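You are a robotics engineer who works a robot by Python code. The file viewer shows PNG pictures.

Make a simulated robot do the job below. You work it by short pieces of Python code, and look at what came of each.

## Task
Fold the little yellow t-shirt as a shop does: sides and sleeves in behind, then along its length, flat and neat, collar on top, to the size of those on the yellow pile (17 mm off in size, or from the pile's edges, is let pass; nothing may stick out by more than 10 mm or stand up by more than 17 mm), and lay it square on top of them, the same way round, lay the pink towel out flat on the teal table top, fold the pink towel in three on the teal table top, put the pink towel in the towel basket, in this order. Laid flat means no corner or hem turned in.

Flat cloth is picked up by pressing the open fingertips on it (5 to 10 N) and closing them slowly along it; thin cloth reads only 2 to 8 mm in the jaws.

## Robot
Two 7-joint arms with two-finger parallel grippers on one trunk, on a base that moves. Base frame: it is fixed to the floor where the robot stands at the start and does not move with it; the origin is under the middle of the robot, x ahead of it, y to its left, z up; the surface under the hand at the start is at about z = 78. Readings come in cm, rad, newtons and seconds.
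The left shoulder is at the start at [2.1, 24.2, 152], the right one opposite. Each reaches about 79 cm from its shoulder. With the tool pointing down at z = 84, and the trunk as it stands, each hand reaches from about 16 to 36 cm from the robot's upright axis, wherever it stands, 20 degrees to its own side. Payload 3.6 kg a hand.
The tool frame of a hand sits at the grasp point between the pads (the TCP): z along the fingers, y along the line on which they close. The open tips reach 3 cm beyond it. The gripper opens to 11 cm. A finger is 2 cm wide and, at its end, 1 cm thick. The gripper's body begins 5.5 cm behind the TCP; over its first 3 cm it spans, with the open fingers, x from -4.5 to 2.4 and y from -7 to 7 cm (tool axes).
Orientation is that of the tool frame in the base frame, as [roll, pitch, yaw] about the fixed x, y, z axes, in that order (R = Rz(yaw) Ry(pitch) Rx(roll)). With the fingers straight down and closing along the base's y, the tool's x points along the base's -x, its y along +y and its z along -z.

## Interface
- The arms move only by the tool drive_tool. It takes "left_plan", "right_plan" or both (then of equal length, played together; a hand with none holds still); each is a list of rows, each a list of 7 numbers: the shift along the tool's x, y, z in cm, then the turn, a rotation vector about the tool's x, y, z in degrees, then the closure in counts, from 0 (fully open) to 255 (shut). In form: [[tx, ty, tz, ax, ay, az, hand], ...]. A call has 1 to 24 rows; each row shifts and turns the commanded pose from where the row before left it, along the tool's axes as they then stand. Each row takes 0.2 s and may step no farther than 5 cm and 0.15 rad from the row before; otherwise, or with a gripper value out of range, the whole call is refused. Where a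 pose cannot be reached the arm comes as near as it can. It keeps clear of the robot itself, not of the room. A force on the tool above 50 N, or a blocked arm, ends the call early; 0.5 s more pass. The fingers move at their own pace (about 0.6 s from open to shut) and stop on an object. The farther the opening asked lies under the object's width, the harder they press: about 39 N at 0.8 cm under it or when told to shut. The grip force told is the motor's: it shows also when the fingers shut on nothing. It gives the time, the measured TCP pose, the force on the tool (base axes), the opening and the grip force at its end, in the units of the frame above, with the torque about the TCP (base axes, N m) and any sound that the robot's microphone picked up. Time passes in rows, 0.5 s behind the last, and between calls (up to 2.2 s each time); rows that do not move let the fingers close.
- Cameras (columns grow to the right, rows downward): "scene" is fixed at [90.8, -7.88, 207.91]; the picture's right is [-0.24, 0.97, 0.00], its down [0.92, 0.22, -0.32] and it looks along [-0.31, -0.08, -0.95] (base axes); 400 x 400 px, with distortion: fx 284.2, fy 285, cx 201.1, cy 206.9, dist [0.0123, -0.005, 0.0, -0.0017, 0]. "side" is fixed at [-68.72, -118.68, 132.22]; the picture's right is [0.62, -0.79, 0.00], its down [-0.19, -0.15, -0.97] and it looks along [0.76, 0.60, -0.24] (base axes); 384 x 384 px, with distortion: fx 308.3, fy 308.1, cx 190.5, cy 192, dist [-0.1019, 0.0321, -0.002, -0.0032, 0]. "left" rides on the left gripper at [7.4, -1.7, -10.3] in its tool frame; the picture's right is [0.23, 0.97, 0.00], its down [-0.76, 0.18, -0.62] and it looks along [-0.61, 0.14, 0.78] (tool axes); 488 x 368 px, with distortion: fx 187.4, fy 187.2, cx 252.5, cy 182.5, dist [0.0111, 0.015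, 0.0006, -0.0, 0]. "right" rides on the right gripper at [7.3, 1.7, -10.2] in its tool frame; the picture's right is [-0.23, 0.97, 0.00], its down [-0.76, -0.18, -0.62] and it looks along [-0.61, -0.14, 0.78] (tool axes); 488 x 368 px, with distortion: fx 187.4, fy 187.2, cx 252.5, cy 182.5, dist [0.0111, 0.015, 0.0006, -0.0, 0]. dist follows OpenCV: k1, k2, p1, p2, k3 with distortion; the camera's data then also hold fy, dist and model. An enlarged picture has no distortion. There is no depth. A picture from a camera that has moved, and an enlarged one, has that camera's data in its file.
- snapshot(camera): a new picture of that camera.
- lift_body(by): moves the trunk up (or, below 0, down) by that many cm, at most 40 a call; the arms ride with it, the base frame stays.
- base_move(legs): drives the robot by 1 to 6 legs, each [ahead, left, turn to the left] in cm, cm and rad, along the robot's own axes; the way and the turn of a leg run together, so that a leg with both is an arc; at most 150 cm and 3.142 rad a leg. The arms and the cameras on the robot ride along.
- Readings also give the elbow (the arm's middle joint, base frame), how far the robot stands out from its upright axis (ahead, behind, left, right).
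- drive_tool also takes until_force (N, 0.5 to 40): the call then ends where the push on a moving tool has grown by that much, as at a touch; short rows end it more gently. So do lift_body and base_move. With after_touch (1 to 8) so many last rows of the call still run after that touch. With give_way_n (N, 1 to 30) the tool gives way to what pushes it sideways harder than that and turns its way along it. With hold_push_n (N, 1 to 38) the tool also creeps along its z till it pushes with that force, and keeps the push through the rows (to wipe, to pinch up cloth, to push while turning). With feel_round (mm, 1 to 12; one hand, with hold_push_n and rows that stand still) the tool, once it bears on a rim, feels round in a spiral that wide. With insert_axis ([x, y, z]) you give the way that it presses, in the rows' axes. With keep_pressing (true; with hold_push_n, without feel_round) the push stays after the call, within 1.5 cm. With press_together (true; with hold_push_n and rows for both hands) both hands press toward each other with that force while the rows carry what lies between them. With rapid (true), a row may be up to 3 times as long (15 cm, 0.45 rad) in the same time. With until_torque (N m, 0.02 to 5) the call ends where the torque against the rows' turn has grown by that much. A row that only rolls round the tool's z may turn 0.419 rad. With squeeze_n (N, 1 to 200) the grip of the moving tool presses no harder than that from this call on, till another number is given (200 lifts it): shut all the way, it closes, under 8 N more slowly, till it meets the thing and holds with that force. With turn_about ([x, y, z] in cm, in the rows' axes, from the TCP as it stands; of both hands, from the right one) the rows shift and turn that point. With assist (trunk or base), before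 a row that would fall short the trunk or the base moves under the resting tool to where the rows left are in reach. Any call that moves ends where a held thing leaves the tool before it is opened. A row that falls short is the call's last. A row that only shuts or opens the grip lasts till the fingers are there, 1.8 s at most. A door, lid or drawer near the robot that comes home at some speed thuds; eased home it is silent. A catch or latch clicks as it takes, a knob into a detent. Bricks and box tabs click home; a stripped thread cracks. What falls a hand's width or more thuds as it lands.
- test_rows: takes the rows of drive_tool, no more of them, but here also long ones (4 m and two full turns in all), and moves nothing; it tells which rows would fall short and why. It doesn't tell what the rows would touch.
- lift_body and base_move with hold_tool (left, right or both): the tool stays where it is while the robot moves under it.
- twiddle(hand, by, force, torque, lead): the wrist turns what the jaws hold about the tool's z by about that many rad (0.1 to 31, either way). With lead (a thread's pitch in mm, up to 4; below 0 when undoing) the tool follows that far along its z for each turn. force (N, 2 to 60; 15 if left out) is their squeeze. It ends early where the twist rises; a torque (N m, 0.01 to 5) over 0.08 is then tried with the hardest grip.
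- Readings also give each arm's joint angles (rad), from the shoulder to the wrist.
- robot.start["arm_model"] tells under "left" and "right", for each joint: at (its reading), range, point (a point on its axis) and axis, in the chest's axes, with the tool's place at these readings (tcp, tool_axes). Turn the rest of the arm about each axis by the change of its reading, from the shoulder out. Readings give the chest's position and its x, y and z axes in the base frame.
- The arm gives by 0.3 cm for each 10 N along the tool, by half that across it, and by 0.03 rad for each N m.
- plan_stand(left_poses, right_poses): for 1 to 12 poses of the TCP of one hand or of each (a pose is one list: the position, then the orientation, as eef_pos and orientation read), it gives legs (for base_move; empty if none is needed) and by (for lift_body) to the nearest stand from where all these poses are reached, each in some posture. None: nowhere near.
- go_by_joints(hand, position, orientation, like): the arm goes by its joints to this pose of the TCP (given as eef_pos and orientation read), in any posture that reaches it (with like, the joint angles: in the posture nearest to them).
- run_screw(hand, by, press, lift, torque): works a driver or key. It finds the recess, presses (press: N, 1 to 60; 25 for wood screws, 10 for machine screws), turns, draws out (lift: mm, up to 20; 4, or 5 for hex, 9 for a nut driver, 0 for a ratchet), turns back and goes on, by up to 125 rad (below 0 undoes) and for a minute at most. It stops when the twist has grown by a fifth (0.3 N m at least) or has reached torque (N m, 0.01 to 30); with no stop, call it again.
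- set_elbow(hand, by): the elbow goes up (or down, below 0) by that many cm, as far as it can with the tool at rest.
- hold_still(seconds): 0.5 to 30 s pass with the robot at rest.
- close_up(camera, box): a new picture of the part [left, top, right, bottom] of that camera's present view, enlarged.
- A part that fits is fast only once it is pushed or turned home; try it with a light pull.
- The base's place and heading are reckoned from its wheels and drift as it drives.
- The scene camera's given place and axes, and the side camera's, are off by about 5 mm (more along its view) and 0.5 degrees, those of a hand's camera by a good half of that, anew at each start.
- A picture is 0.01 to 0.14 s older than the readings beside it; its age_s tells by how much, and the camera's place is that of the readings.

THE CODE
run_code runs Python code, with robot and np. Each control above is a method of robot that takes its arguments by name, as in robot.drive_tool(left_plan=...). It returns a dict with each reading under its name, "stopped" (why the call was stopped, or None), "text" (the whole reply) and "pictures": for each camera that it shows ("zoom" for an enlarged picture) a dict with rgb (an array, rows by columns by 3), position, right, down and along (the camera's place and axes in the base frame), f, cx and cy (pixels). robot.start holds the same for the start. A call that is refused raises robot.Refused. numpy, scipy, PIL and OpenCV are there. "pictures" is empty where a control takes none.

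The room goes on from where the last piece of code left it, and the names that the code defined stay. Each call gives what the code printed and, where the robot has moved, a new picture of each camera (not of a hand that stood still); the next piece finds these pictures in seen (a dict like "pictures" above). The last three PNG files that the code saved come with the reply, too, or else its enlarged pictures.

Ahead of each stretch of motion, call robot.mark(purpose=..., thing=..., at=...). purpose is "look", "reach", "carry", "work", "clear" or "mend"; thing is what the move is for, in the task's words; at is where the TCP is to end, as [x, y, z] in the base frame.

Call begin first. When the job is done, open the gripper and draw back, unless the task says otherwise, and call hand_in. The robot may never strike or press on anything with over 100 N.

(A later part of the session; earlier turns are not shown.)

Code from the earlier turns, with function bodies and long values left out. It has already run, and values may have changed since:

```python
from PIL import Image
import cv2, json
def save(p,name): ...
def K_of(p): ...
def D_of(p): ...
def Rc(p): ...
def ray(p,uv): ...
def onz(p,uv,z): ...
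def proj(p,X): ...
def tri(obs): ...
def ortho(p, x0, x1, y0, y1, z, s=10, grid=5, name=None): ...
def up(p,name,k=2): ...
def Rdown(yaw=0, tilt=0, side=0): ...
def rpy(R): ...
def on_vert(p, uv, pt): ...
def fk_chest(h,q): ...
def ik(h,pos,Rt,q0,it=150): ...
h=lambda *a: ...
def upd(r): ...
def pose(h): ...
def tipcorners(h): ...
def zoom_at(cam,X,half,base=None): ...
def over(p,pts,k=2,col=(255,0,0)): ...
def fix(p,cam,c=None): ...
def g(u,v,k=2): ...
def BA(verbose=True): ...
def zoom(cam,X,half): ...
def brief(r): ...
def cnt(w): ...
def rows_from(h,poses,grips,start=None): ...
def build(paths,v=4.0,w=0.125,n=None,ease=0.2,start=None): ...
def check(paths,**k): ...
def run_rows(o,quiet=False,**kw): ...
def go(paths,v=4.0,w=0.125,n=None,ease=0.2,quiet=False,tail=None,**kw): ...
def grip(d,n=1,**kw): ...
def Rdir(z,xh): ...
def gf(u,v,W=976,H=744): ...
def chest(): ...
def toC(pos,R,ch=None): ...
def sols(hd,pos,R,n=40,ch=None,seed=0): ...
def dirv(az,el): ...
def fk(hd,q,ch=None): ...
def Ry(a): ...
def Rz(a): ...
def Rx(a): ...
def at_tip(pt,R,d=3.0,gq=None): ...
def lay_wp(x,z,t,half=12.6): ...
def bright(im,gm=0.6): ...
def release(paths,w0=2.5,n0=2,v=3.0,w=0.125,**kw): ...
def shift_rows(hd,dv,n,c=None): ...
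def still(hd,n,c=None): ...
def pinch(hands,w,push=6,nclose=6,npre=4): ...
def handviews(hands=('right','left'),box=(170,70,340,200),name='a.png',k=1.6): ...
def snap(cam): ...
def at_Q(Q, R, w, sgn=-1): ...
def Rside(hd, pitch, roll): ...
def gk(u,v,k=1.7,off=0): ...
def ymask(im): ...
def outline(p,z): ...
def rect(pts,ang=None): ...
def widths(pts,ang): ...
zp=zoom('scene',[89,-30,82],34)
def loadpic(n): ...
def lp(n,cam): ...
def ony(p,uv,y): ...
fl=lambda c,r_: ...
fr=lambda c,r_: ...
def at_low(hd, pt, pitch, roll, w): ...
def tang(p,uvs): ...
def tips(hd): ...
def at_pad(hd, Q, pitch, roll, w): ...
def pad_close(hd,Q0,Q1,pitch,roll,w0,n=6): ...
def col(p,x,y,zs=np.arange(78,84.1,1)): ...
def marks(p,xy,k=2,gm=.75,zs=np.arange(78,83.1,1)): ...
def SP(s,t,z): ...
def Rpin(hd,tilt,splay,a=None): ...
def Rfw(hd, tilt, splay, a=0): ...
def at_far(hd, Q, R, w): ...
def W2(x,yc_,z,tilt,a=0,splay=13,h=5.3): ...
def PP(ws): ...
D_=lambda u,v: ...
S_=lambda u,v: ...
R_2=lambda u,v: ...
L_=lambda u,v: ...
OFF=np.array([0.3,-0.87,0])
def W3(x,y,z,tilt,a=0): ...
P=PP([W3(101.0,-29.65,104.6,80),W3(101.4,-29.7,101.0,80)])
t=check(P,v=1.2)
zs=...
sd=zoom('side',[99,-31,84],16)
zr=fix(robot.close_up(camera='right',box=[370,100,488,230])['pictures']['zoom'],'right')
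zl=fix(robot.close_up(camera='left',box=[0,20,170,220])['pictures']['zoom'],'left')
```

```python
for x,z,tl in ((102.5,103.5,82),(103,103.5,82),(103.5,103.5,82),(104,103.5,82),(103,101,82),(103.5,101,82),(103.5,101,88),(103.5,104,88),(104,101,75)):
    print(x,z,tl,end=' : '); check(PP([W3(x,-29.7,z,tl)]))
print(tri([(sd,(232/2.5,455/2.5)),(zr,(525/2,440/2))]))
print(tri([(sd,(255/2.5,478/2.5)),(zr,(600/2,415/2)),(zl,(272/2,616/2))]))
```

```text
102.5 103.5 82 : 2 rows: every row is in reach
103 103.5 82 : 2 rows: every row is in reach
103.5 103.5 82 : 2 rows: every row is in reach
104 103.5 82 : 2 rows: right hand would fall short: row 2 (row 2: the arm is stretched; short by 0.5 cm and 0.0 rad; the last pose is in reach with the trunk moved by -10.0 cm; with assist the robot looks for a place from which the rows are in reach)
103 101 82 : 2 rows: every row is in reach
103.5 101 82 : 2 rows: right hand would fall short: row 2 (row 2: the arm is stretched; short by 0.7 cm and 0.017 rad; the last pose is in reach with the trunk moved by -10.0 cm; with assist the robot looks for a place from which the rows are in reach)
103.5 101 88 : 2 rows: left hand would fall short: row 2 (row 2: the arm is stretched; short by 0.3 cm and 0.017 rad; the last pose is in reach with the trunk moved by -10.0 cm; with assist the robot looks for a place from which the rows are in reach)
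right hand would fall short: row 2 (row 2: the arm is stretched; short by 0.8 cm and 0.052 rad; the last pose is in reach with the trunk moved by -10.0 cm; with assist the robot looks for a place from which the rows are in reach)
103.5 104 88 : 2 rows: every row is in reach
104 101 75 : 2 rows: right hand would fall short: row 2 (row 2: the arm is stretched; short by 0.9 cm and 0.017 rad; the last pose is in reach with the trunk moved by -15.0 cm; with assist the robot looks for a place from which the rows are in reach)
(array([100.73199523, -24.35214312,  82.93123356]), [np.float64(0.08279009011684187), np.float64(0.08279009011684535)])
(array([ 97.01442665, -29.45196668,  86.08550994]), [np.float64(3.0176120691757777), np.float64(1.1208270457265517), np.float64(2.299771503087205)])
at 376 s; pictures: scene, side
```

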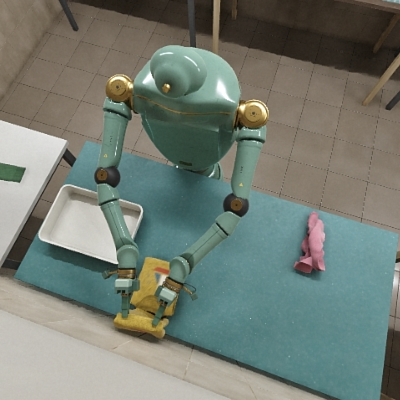

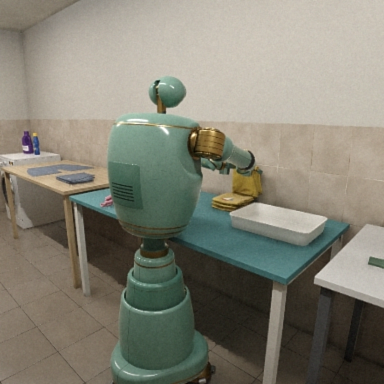

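```python
P=PP([W3(102.0,-29.7,103.2,81),W3(103.2,-29.7,103.8,82),W3(103.1,-29.7,102.6,82),W3(102.9,-29.7,101.3,82)])
t=check(P,v=0.9)
if 'short' not in t:
    robot.mark(purpose='carry',thing='yellow t-shirt',at=P['left'][-1][0].round(1).tolist())
    r=go(P,v=0.9)
    sd=zoom('side',[99,-31,84],16); up(bright(sd['rgb'],0.7),'a.png',2.5)
    zr=fix(robot.close_up(camera='right',box=[370,100,488,230])['pictures']['zoom'],'right')
    zl=fix(robot.close_up(camera='left',box=[0,20,170,220])['pictures']['zoom'],'left')
    up(bright(np.hstack([zr['rgb'],zl['rgb']]),0.7),'b.png',1.5)
    zs=zoom('scene',[92,-30,88],55); up(zs,'c.png',2)
```

```text
9 rows: every row is in reach
  > left joints allow a turn about the tool's z of: [4.363, -6.109] | right joints allow a turn about the tool's z of: [6.283, -4.189]
stopped=None t=378.5
 left [100.34, -24.77, 101.74] rpy [98.0, 1.0, 77.0] F [0.2, -0.1, 0.1] w 0.67 gf 7.7
 right [100.33, -36.56, 101.69] rpy [-98.0, 2.0, -77.0] F [-1.0, 0.1, -0.4] w 0.42 gf 38.7
at 379 s; pictures: scene, right, left, side, a.png, b.png, c.png
```

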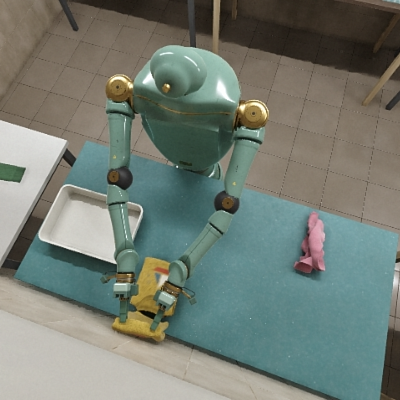

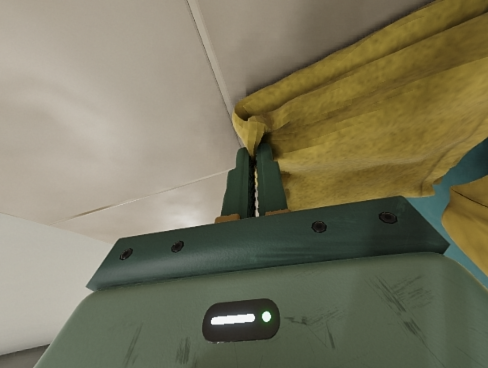

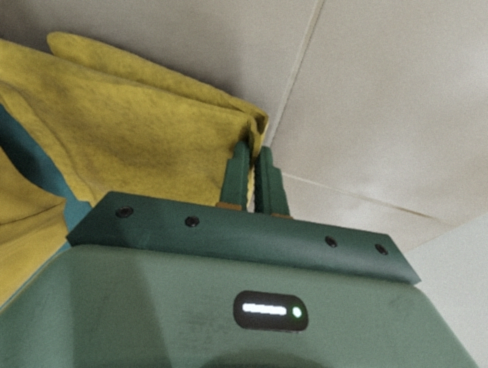

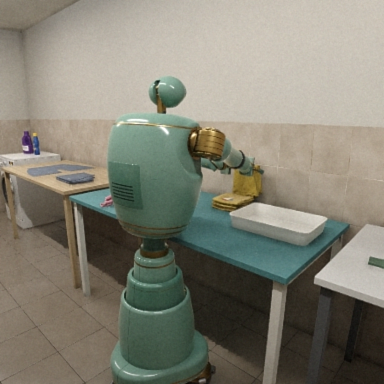

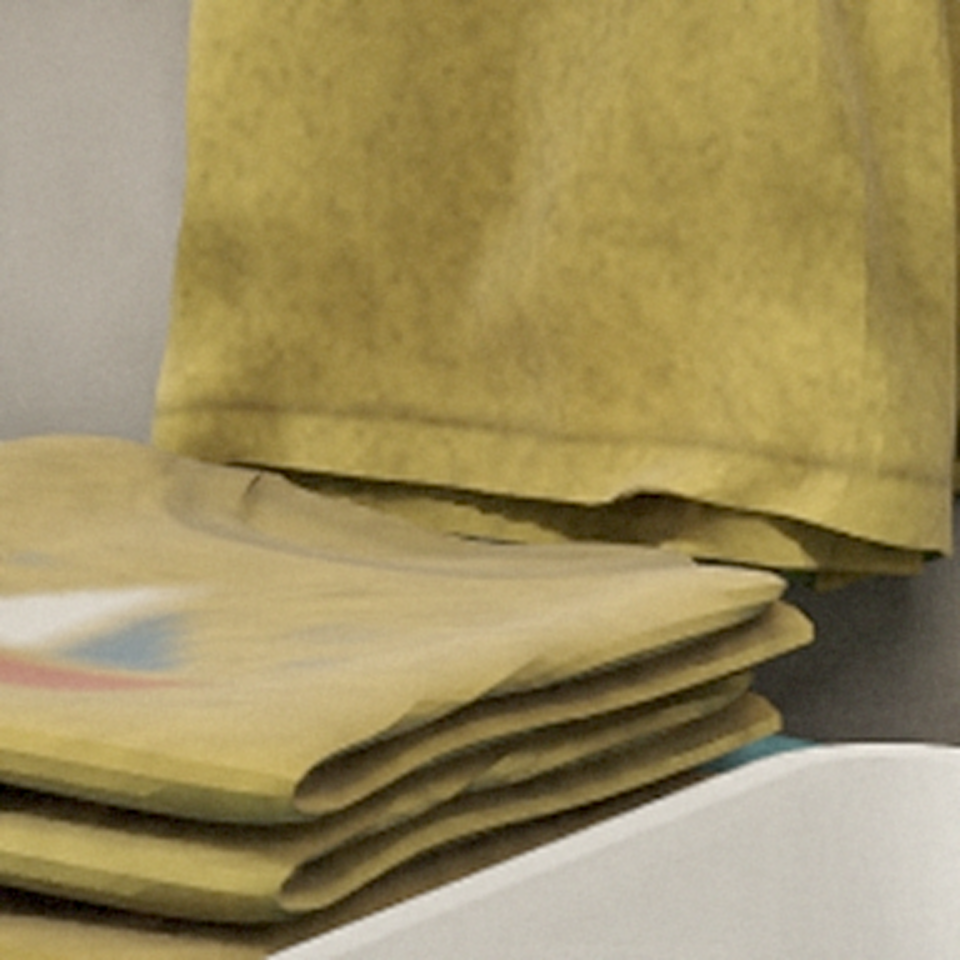

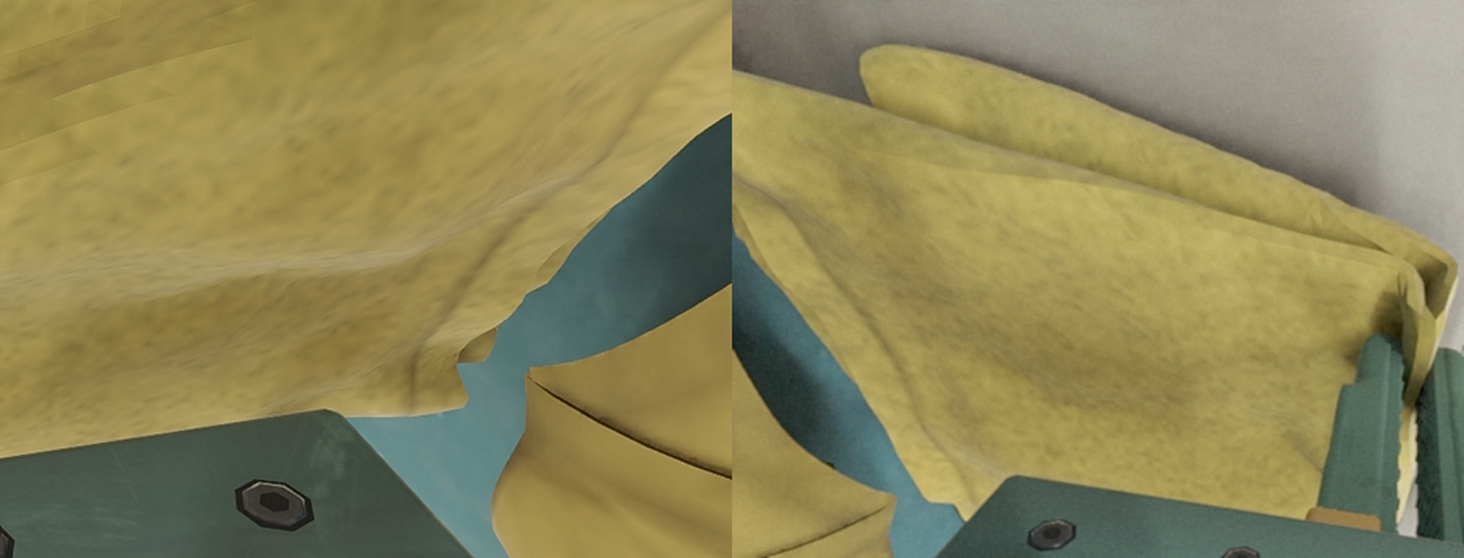

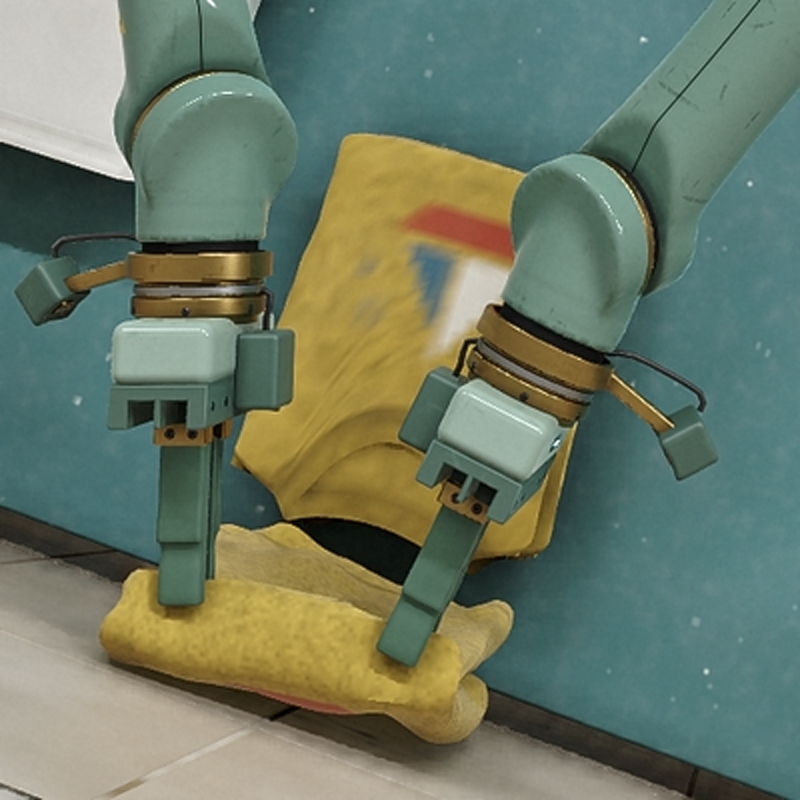

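```python
zb=zoom('scene',[70,-48,86],50)
ortho(zb,45,100,-70,-15,86,s=14,grid=5,name='a.png')
for tl in (50,55,60,66):
    w=W3(79.3,-29.9,84.6,tl); p,R,_=w['right']
    print(tl,(p+R@np.array([7.3,1.7,-10.2])-OFF).round(1),(p+R@np.array([2.4,7,-5.5])-OFF).round(1),(p+R@np.array([0,0,-20])-OFF).round(1))
# size of the camera box as seen now
p,R=pose('right'); c=p+R@np.array([7.3,1.7,-10.2])-OFF
zc=zoom('scene',c,14); sc=zoom('side',c,10)
pts=[c,c+[2,0,0],c+[0,-2,0],c+[0,0,-2]]
Image.fromarray(np.hstack([over(zc,pts,2)[:768],over(sc,pts,2)])).save('b.png')
```

```text
50 [ 69.6 -45.2  90.5] [ 68.9 -39.4  84.2] [ 62.1 -40.3  99. ]
55 [ 69.1 -45.2  89.6] [ 68.9 -39.4  83.3] [ 60.9 -40.3  97.5]
60 [ 68.7 -45.2  88.7] [ 69.1 -39.4  82.4] [ 59.9 -40.3  95.8]
66 [ 68.4 -45.2  87.6] [ 69.4 -39.4  81.4] [ 58.8 -40.3  93.7]
at 379 s; pictures: a.png, b.png
```

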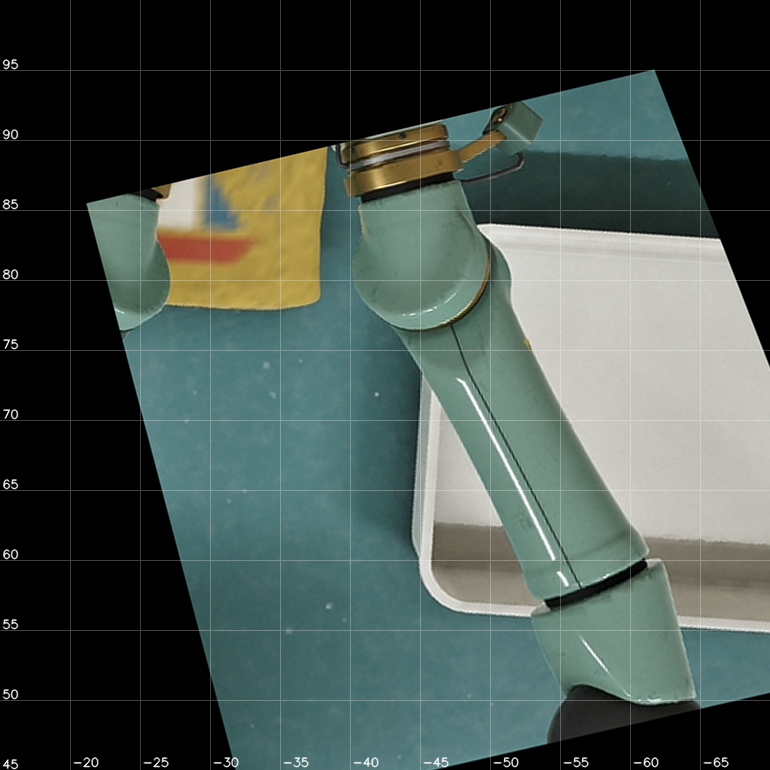

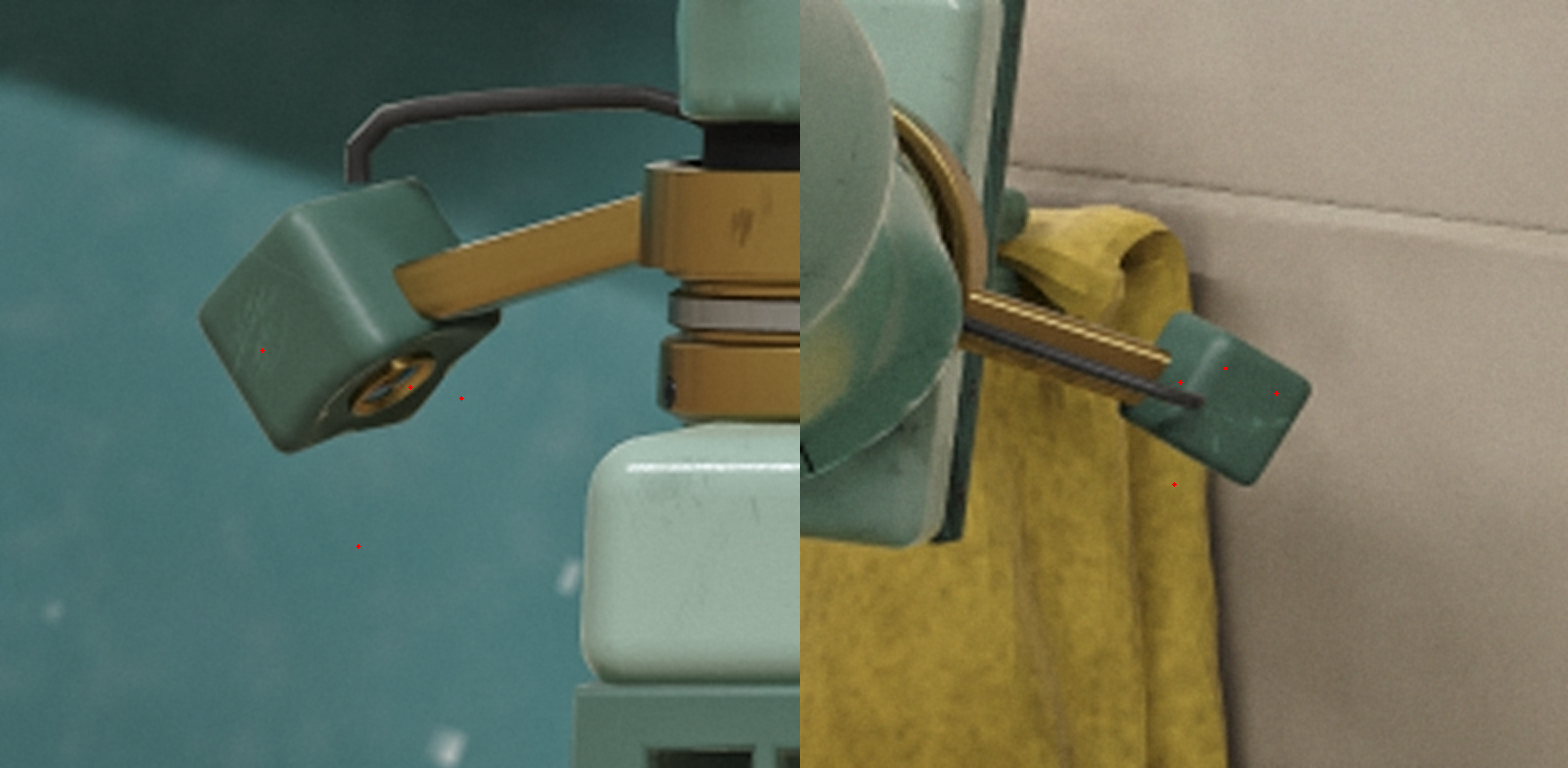

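```python
ws=[W3(102.4,-29.7,100.0,80),W3(98.5,-29.7,99.4,77),W3(94,-29.7,97.6,72),W3(89,-29.75,94.3,66),W3(84.5,-29.75,90.6,60)]
t=check(PP(ws+[W3(81.3,-29.75,87.2,55),W3(79.3,-29.75,84.8,53)]),v=1.3)
if 'short' not in t:
    P=PP(ws)
    robot.mark(purpose='carry',thing='yellow t-shirt',at=W3(79.3,-29.75,84.8,53)['left'][0].round(1).tolist())
    r=go(P,v=1.3)
    print(r['left_elbow'] if 'left_elbow' in r else [k for k in r if 'elbow' in k], r.get('right_elbow'))
    sd=zoom('side',[92,-31,86],24); up(bright(sd['rgb'],0.7),'a.png',2.5)
    zs=zoom('scene',[89,-30,85],45); ortho(zs,72,107,-48,-13,85.3,s=24,grid=5,name='b.png')
```

```text
28 rows: every row is in reach
  > left joints allow a turn about the tool's z of: [4.189, -3.84] | right joints allow a turn about the tool's z of: [3.316, -4.189]
stopped=None t=383.8
 left [82.24, -24.47, 92.1] rpy [119.0, 7.0, 78.0] F [-0.1, 0.1, -0.2] w 0.67 gf 7.7
 right [82.28, -36.42, 92.04] rpy [-119.0, 6.0, -79.0] F [-0.5, -0.3, -0.1] w 0.4 gf 39.3
[53.09, 4.4, 109.71] [52.27, -65.31, 107.39]
at 384 s; pictures: scene, right, left, side, a.png, b.png
```

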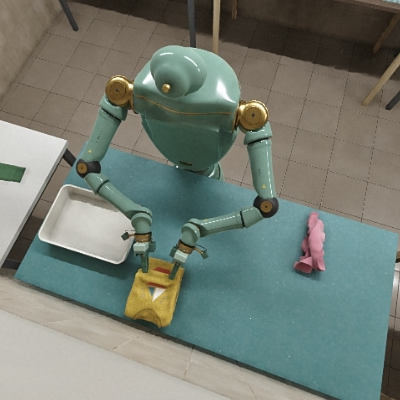

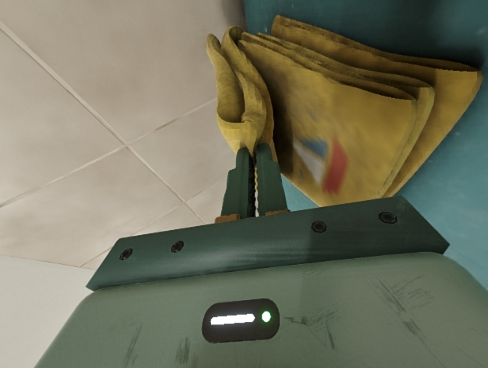

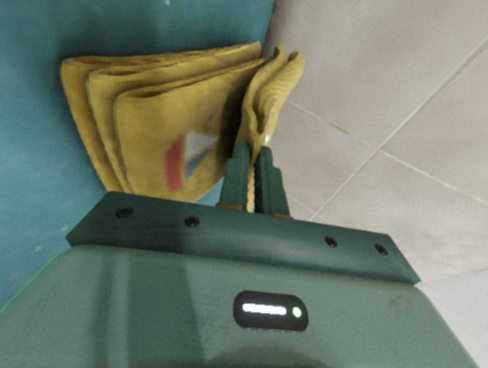

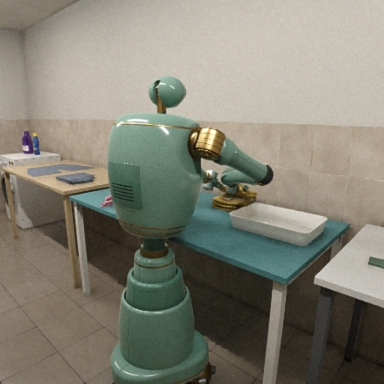

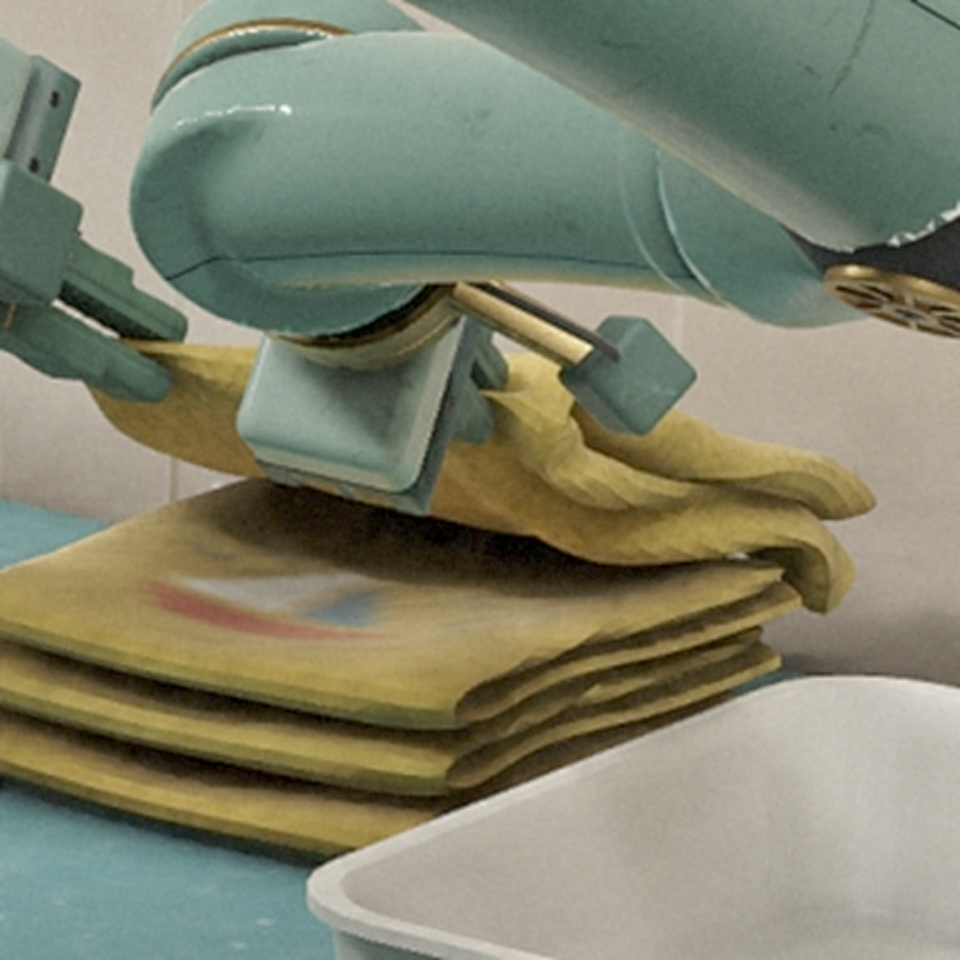

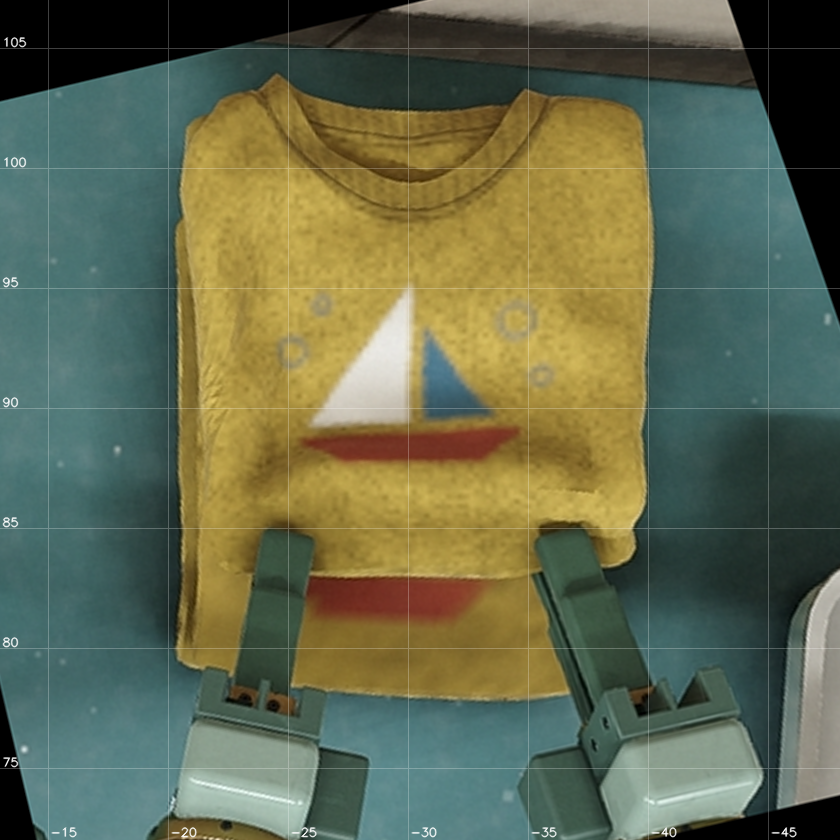

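```python
ws=[W3(81.5,-29.75,87.8,56),W3(79.5,-29.75,85.2,54)]
P=PP(ws); t=check(P,v=1.0)
if 'short' not in t:
    r=go(P,v=1.0)
    sd=zoom('side',[89,-31,84],24); up(bright(sd['rgb'],0.7),'a.png',2.5)
    zs=zoom('scene',[89,-30,85],45); ortho(zs,72,107,-48,-13,85.3,s=24,grid=5,name='b.png')
    Z=handviews(box=(140,10,380,200),name='c.png',k=1.6)
```

```text
9 rows: every row is in reach
  > left joints allow a turn about the tool's z of: [4.189, -3.665] | right joints allow a turn about the tool's z of: [3.142, -4.189]
stopped=None t=386.3
 left [77.51, -24.8, 87.24] rpy [125.0, 7.0, 79.0] F [1.9, -0.1, 5.3] w 0.67 gf 7.6
 right [77.4, -36.48, 86.98] rpy [-125.0, 8.0, -79.0] F [0.0, -0.2, 1.7] w 0.4 gf 40.0
at 386 s; pictures: scene, right, left, side, a.png, b.png, c.png
```

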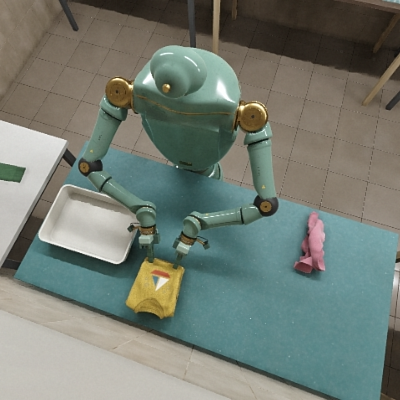

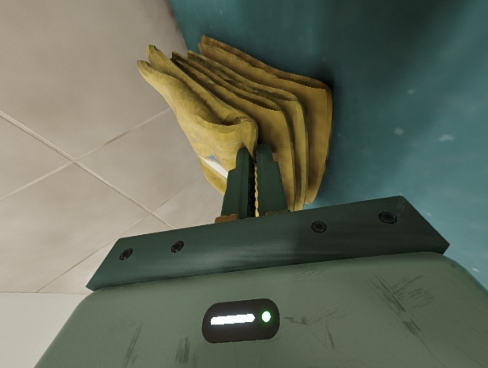

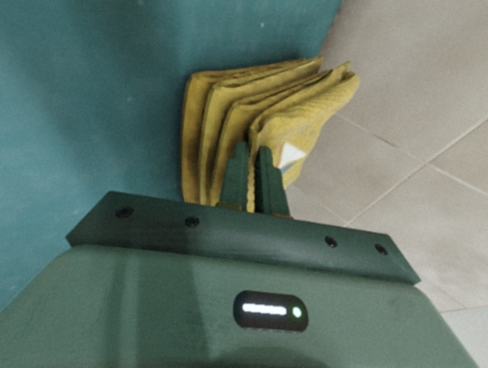

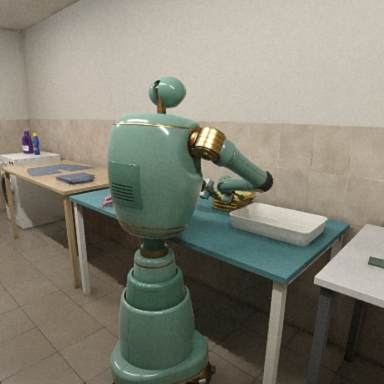

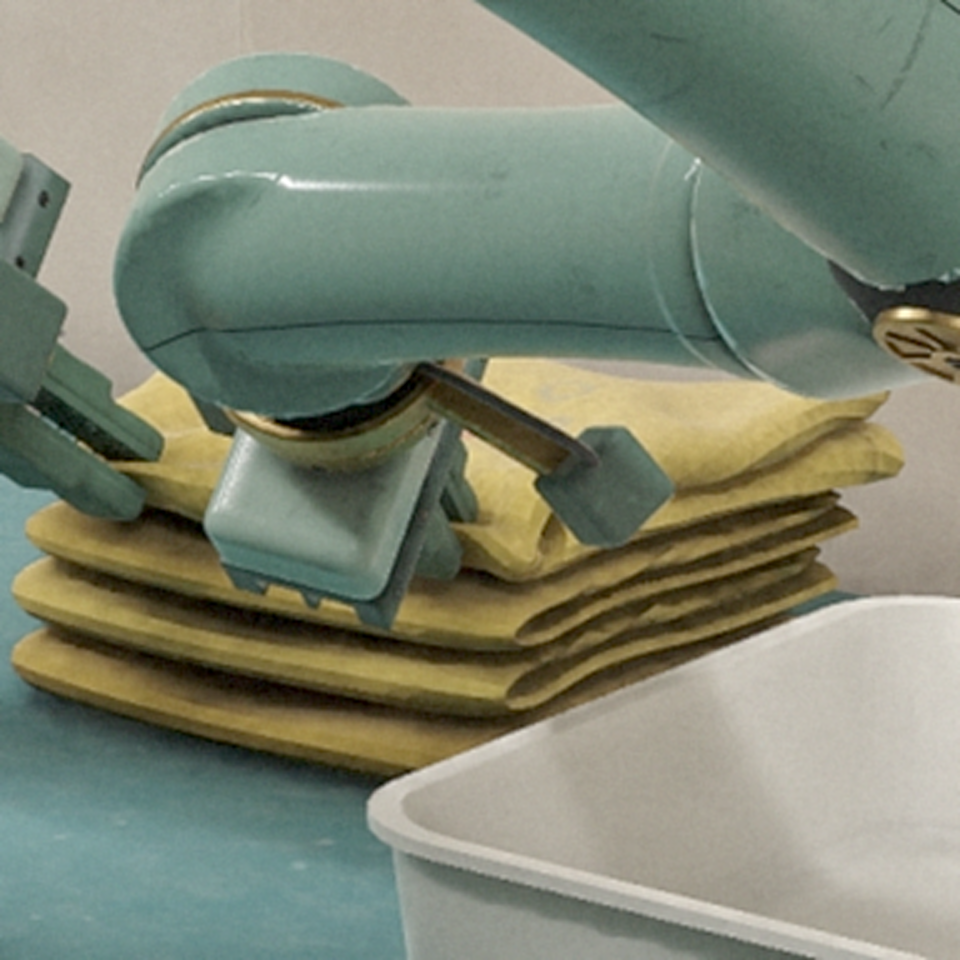

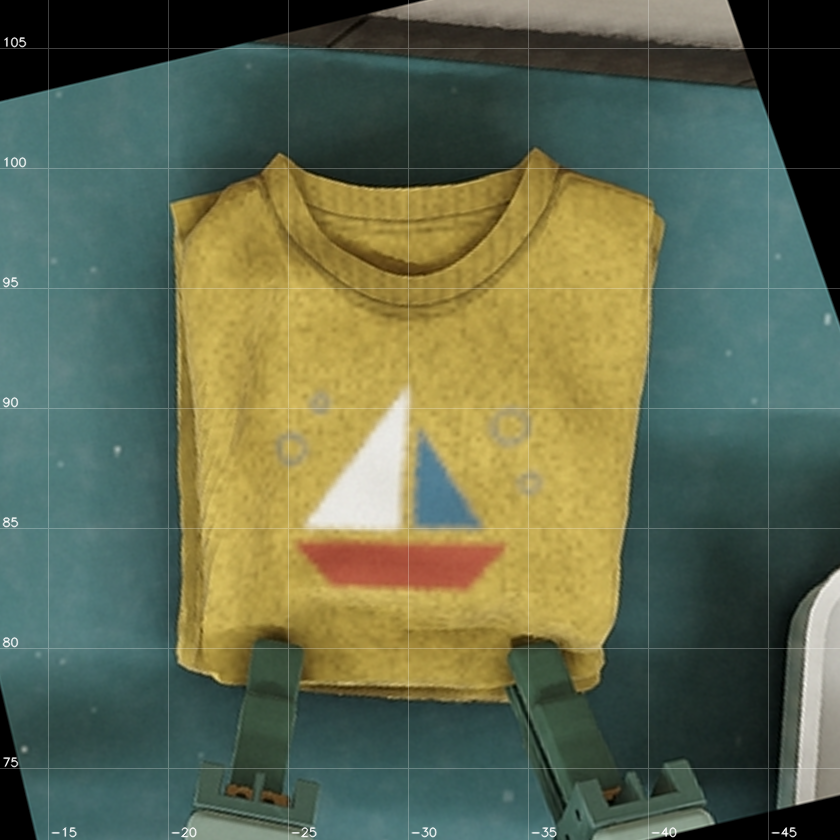

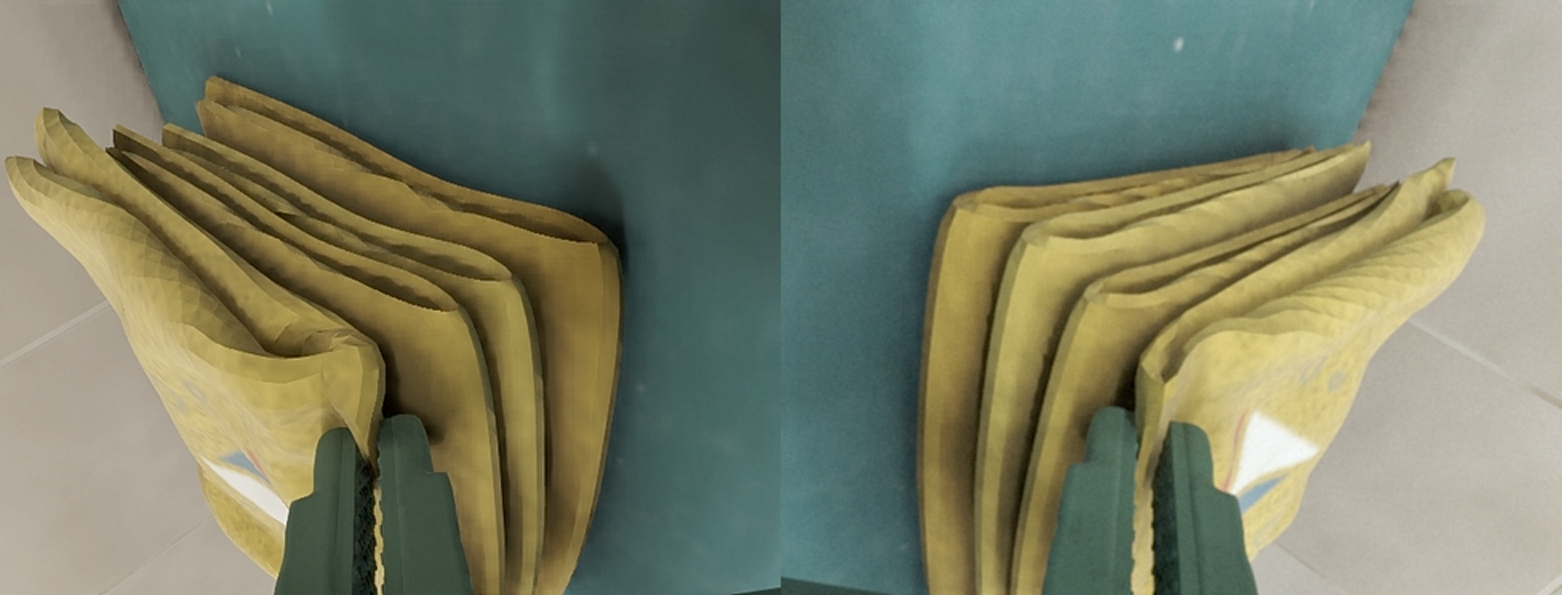

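```python
zr=fix(robot.close_up(camera='right',box=[125,25,245,115])['pictures']['zoom'],'right')
zl=fix(robot.close_up(camera='left',box=[270,45,380,128])['pictures']['zoom'],'left')
up(bright(np.hstack([zr['rgb'],zl['rgb']]),0.7),'a.png',1.7)
zs2=zoom('scene',[95,-30,85],33); up(zs2,'b.png',2.5)
sd=zoom('side',[97,-37,84],12); up(bright(sd['rgb'],0.7),'c.png',2.5)
print(zr['rgb'].shape, zl['rgb'].shape)
```

```text
(372, 488, 3) (372, 488, 3)
at 386 s; pictures: a.png, b.png, c.png
```

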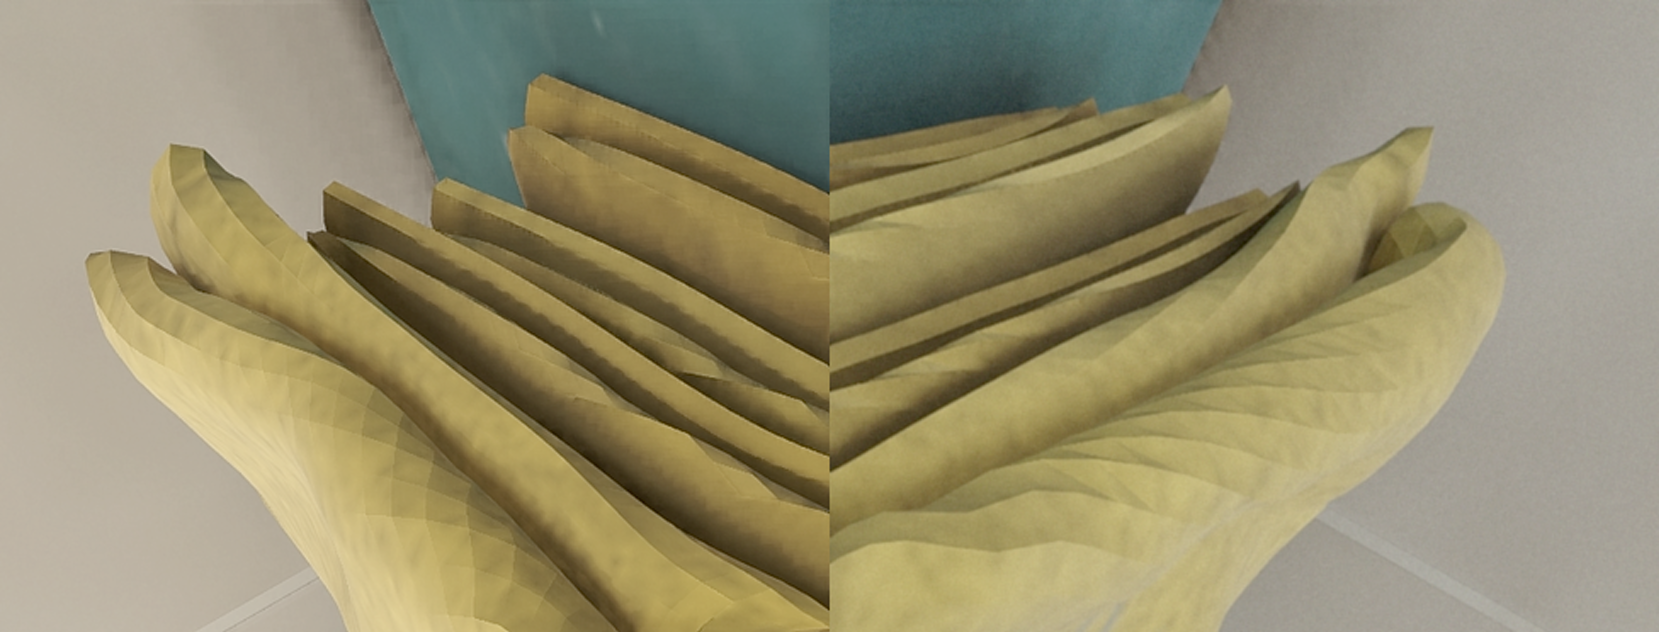

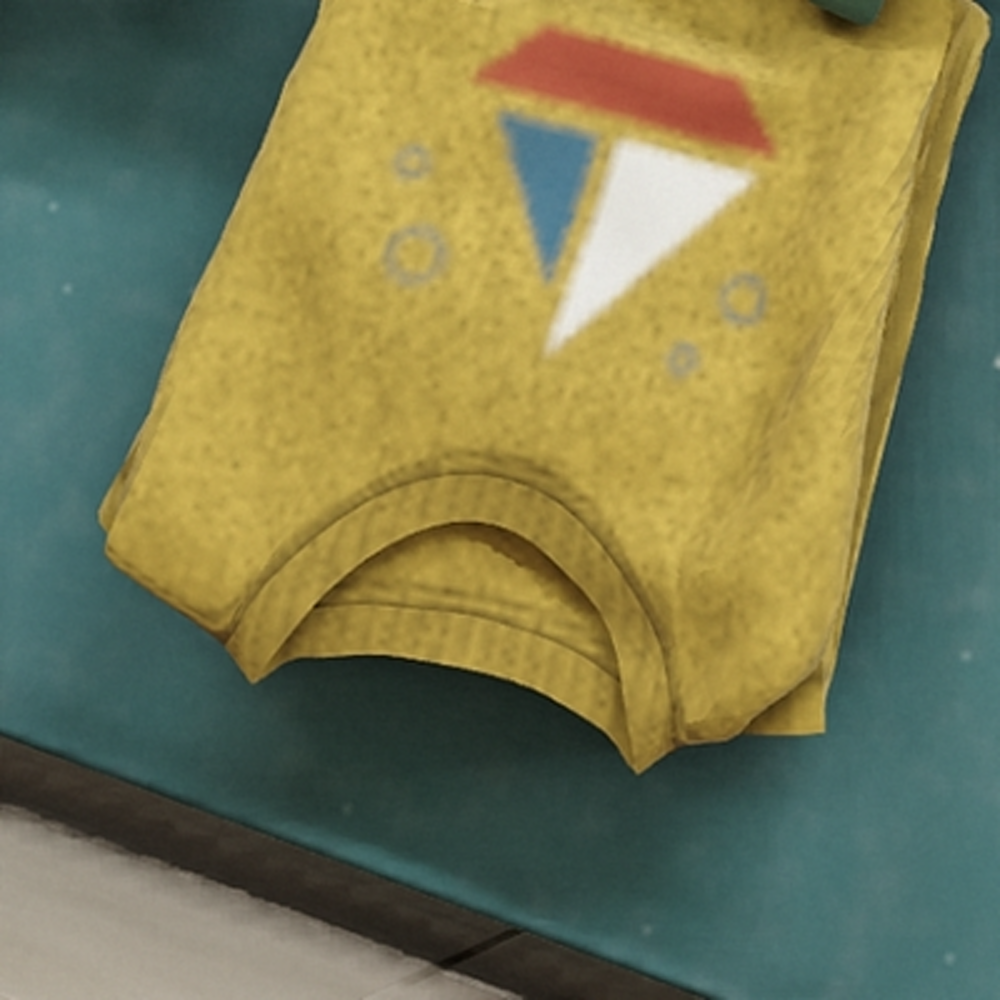

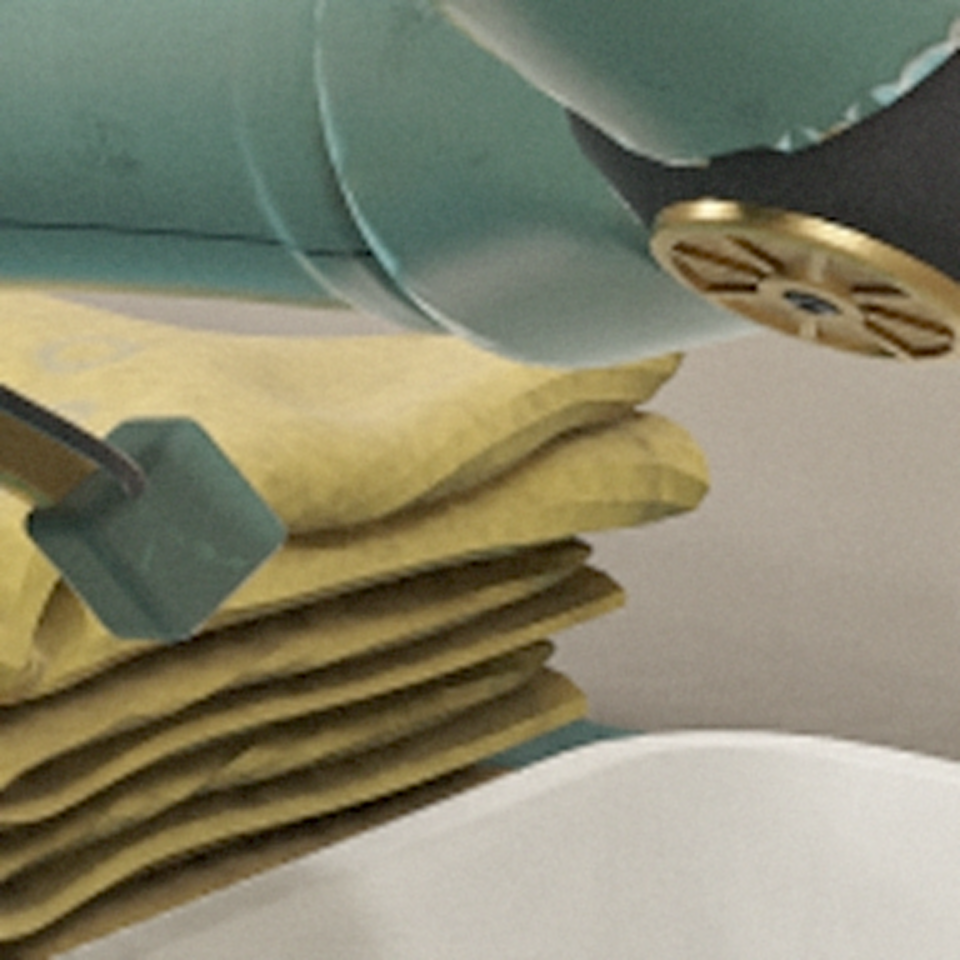

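```python
def TR(p):
    q=dict(p); q['position']=np.array(p['position'],float)-OFF; return q
R_,L_=TR(zr),TR(zl)
def T(name,obs):
    X,res=tri(obs); print(name,X.round(2),np.round(res,2)); return X
S=lambda u,v:(zs2,g(u,v,2.5)); D=lambda u,v:(sd,g(u,v,2.5)); RR=lambda u,v:(R_,gk(u,v)); LL=lambda u,v:(L_,gk(u,v,off=829.6))
T('hem R',[S(100,518),D(708,485),RR(170,146)])
T('shoulder R',[S(106,550),D(680,362),RR(88,260)])
T('hem L',[S(825,733),LL(1434,127)])
T('shoulder L',[S(822,660),LL(1500,250)])
T('pile3 shoulder R',[D(592,548),RR(308,233)])
T('pile3 hem R',[D(624,597),RR(328,184)])
T('pile2 hem R',[D(586,708),RR(440,181)])
# pile-only picture
print(zp['rgb'].shape)
ortho(zp,72,107,-48,-13,84,s=24,grid=5,name='a.png')
for nm,uv in (('p3 shoulder L',(1298,182)),('p3 hem L',(1262,189)),('p2 sh L',(1228,87)),('p1',(1095,100))):
    for x in (97,98): 
        d=ray(L_,gk(*uv,off=829.6))[0]; o=L_['position']; print(nm,(o+d*(x-o[0])/d[0]).round(2),end=' ')
    print()
```

```text
hem R [ 97.82 -40.6   84.24] [0.25 0.14 0.39]
shoulder R [ 98.43 -39.66  86.21] [0.27 0.21 0.44]
hem L [ 98.5  -20.13  84.96] [0.03 0.03]
shoulder L [ 96.61 -20.61  87.15] [0.18 0.18]
pile3 shoulder R [ 99.56 -37.9   82.29] [0.06 0.06]
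pile3 hem R [ 99.83 -38.39  81.43] [0.08 0.08]
pile2 hem R [100.18 -37.59  79.22] [0.14 0.14]
(400, 400, 3)
p3 shoulder L [ 97.   -21.28  83.72] p3 shoulder L [ 98.   -21.54  83.47] 
p3 hem L [ 97.   -21.6   83.22] p3 hem L [ 98.   -21.87  82.95] 
p2 sh L [ 97.   -20.55  81.94] p2 sh L [ 98.   -20.78  81.63] 
p1 [ 97.   -21.55  79.84] p1 [ 98.   -21.81  79.45]
at 386 s; pictures: a.png
```

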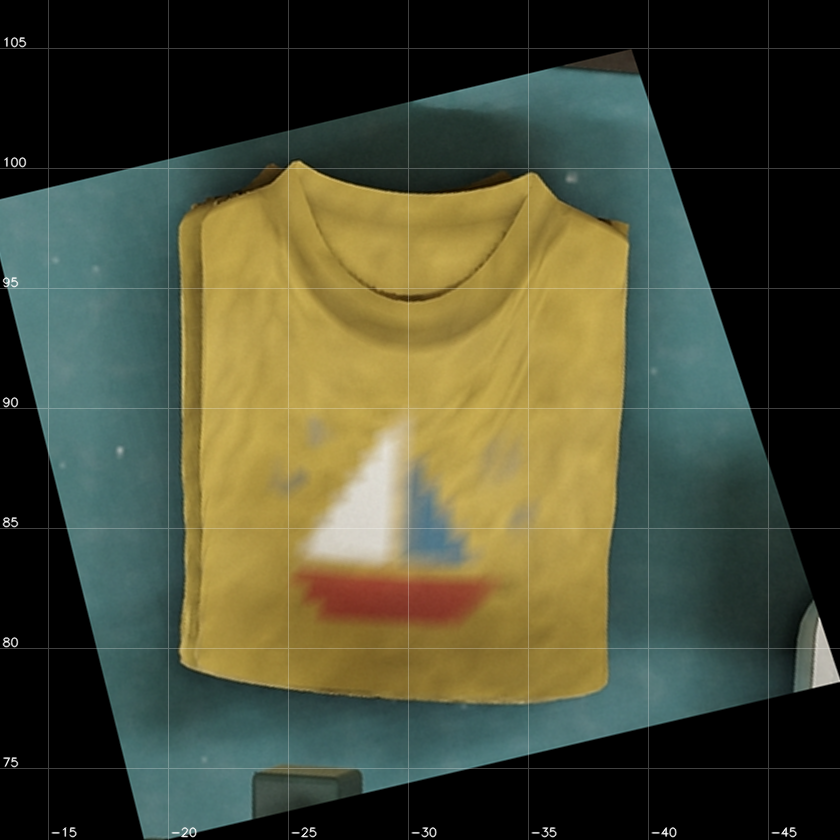

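```python
zr2=TR(fix(robot.close_up(camera='right',box=[130,50,290,220])['pictures']['zoom'],'right'))
zl2=TR(fix(robot.close_up(camera='left',box=[230,55,370,200])['pictures']['zoom'],'left'))
def hl(p,zs_,k=1.7):
    im=cv2.resize(bright(p['rgb'],0.8),None,fx=k,fy=k,interpolation=cv2.INTER_CUBIC)
    return im
up(np.hstack([zr2['rgb'],zl2['rgb']]),'a.png',1.7)
print(r['text'][-1500:])
print(robot.start['arm_model']['left'])
```

```text
time_s: 386.3
left_eef_pos: [77.51, -24.8, 87.24]
left_orientation: [2.178, 0.129, 1.387]
left_ft_force: [1.9, -0.1, 5.3]
left_moment: [-0.01, -0.19, 0.0]
left_width: 0.67
left_gripper_force: 7.6
left_joint angles: [1.185, 0.485, -1.674, 1.651, 0.349, -1.103, 0.375]
left_elbow: [51.81, 4.7, 107.4]
right_eef_pos: [77.4, -36.48, 86.98]
right_orientation: [-2.187, 0.134, -1.386]
right_ft_force: [0.0, -0.2, 1.7]
right_moment: [0.03, -0.13, -0.05]
right_width: 0.4
right_gripper_force: 40.0
right_joint angles: [1.084, 0.438, -1.539, 1.618, 0.351, -1.112, 0.251]
right_elbow: [50.5, -66.2, 104.89]
left joints allow a turn about the tool's z of: [4.189, -3.665]
right joints allow a turn about the tool's z of: [3.142, -4.189]
trunk travel left (down, up): [-33.3, 43.0]
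robot x, y, heading: [20.52, -31.4, -0.001]
stands out: [60.0, 31.0, 43.0, 41.0]
chest position: [24.47, -31.29, 121.9]
chest axes: [[0.9927, -0.006, -0.1203], [0.006, 1.0, 0.0], [0.1202, -0.0007, 0.9927]]
{'at': [0.32097, -0.15394, 0.01257, 1.51669, 0.68749, -2.30087, 0.83881], 'range': [[-1.15192, 2.96706], [-0.40143, 2.56563], [-2.56563, 2.56563], [0.03491, 2.51327], [-2.86234, 2.86234], [-2.86234, 2.86234], [-3.00197, 3.00197]], 'point': [[1.94, 17.37, 0.03], [1.94, 24.17, 0.03], [4.86, 22.74, -8.75], [14.45, 19.43, -28.31], [24.1, 19.01, -28.67], [43.0, 19.09, -23.52], [43.07, 19.09, -29.02]], 'axis': [[0.0, -1.0, 0.0], [0.9488, 0.0, 0.3159], [-0.3121, 0.1533, 0.9376], [-0.0365, -0.9881, 0.1494], [-0.9648, -0.0041, -0.2629], [-0.6501, -0.5788, 0.4923], [-0.0134, 0.0014, 0.9999]], 'slides': [False, False, False, False, False, False, False], 'tcp': [43.25, 19.07, -42.52], 'tool_axes': [[-0.9999, -0.0012, -0.0134], [-0.0011, 1.0, -0.0014], [0.0134, -0.0014, -0.9999]]}
at 386 s; pictures: a.png
```

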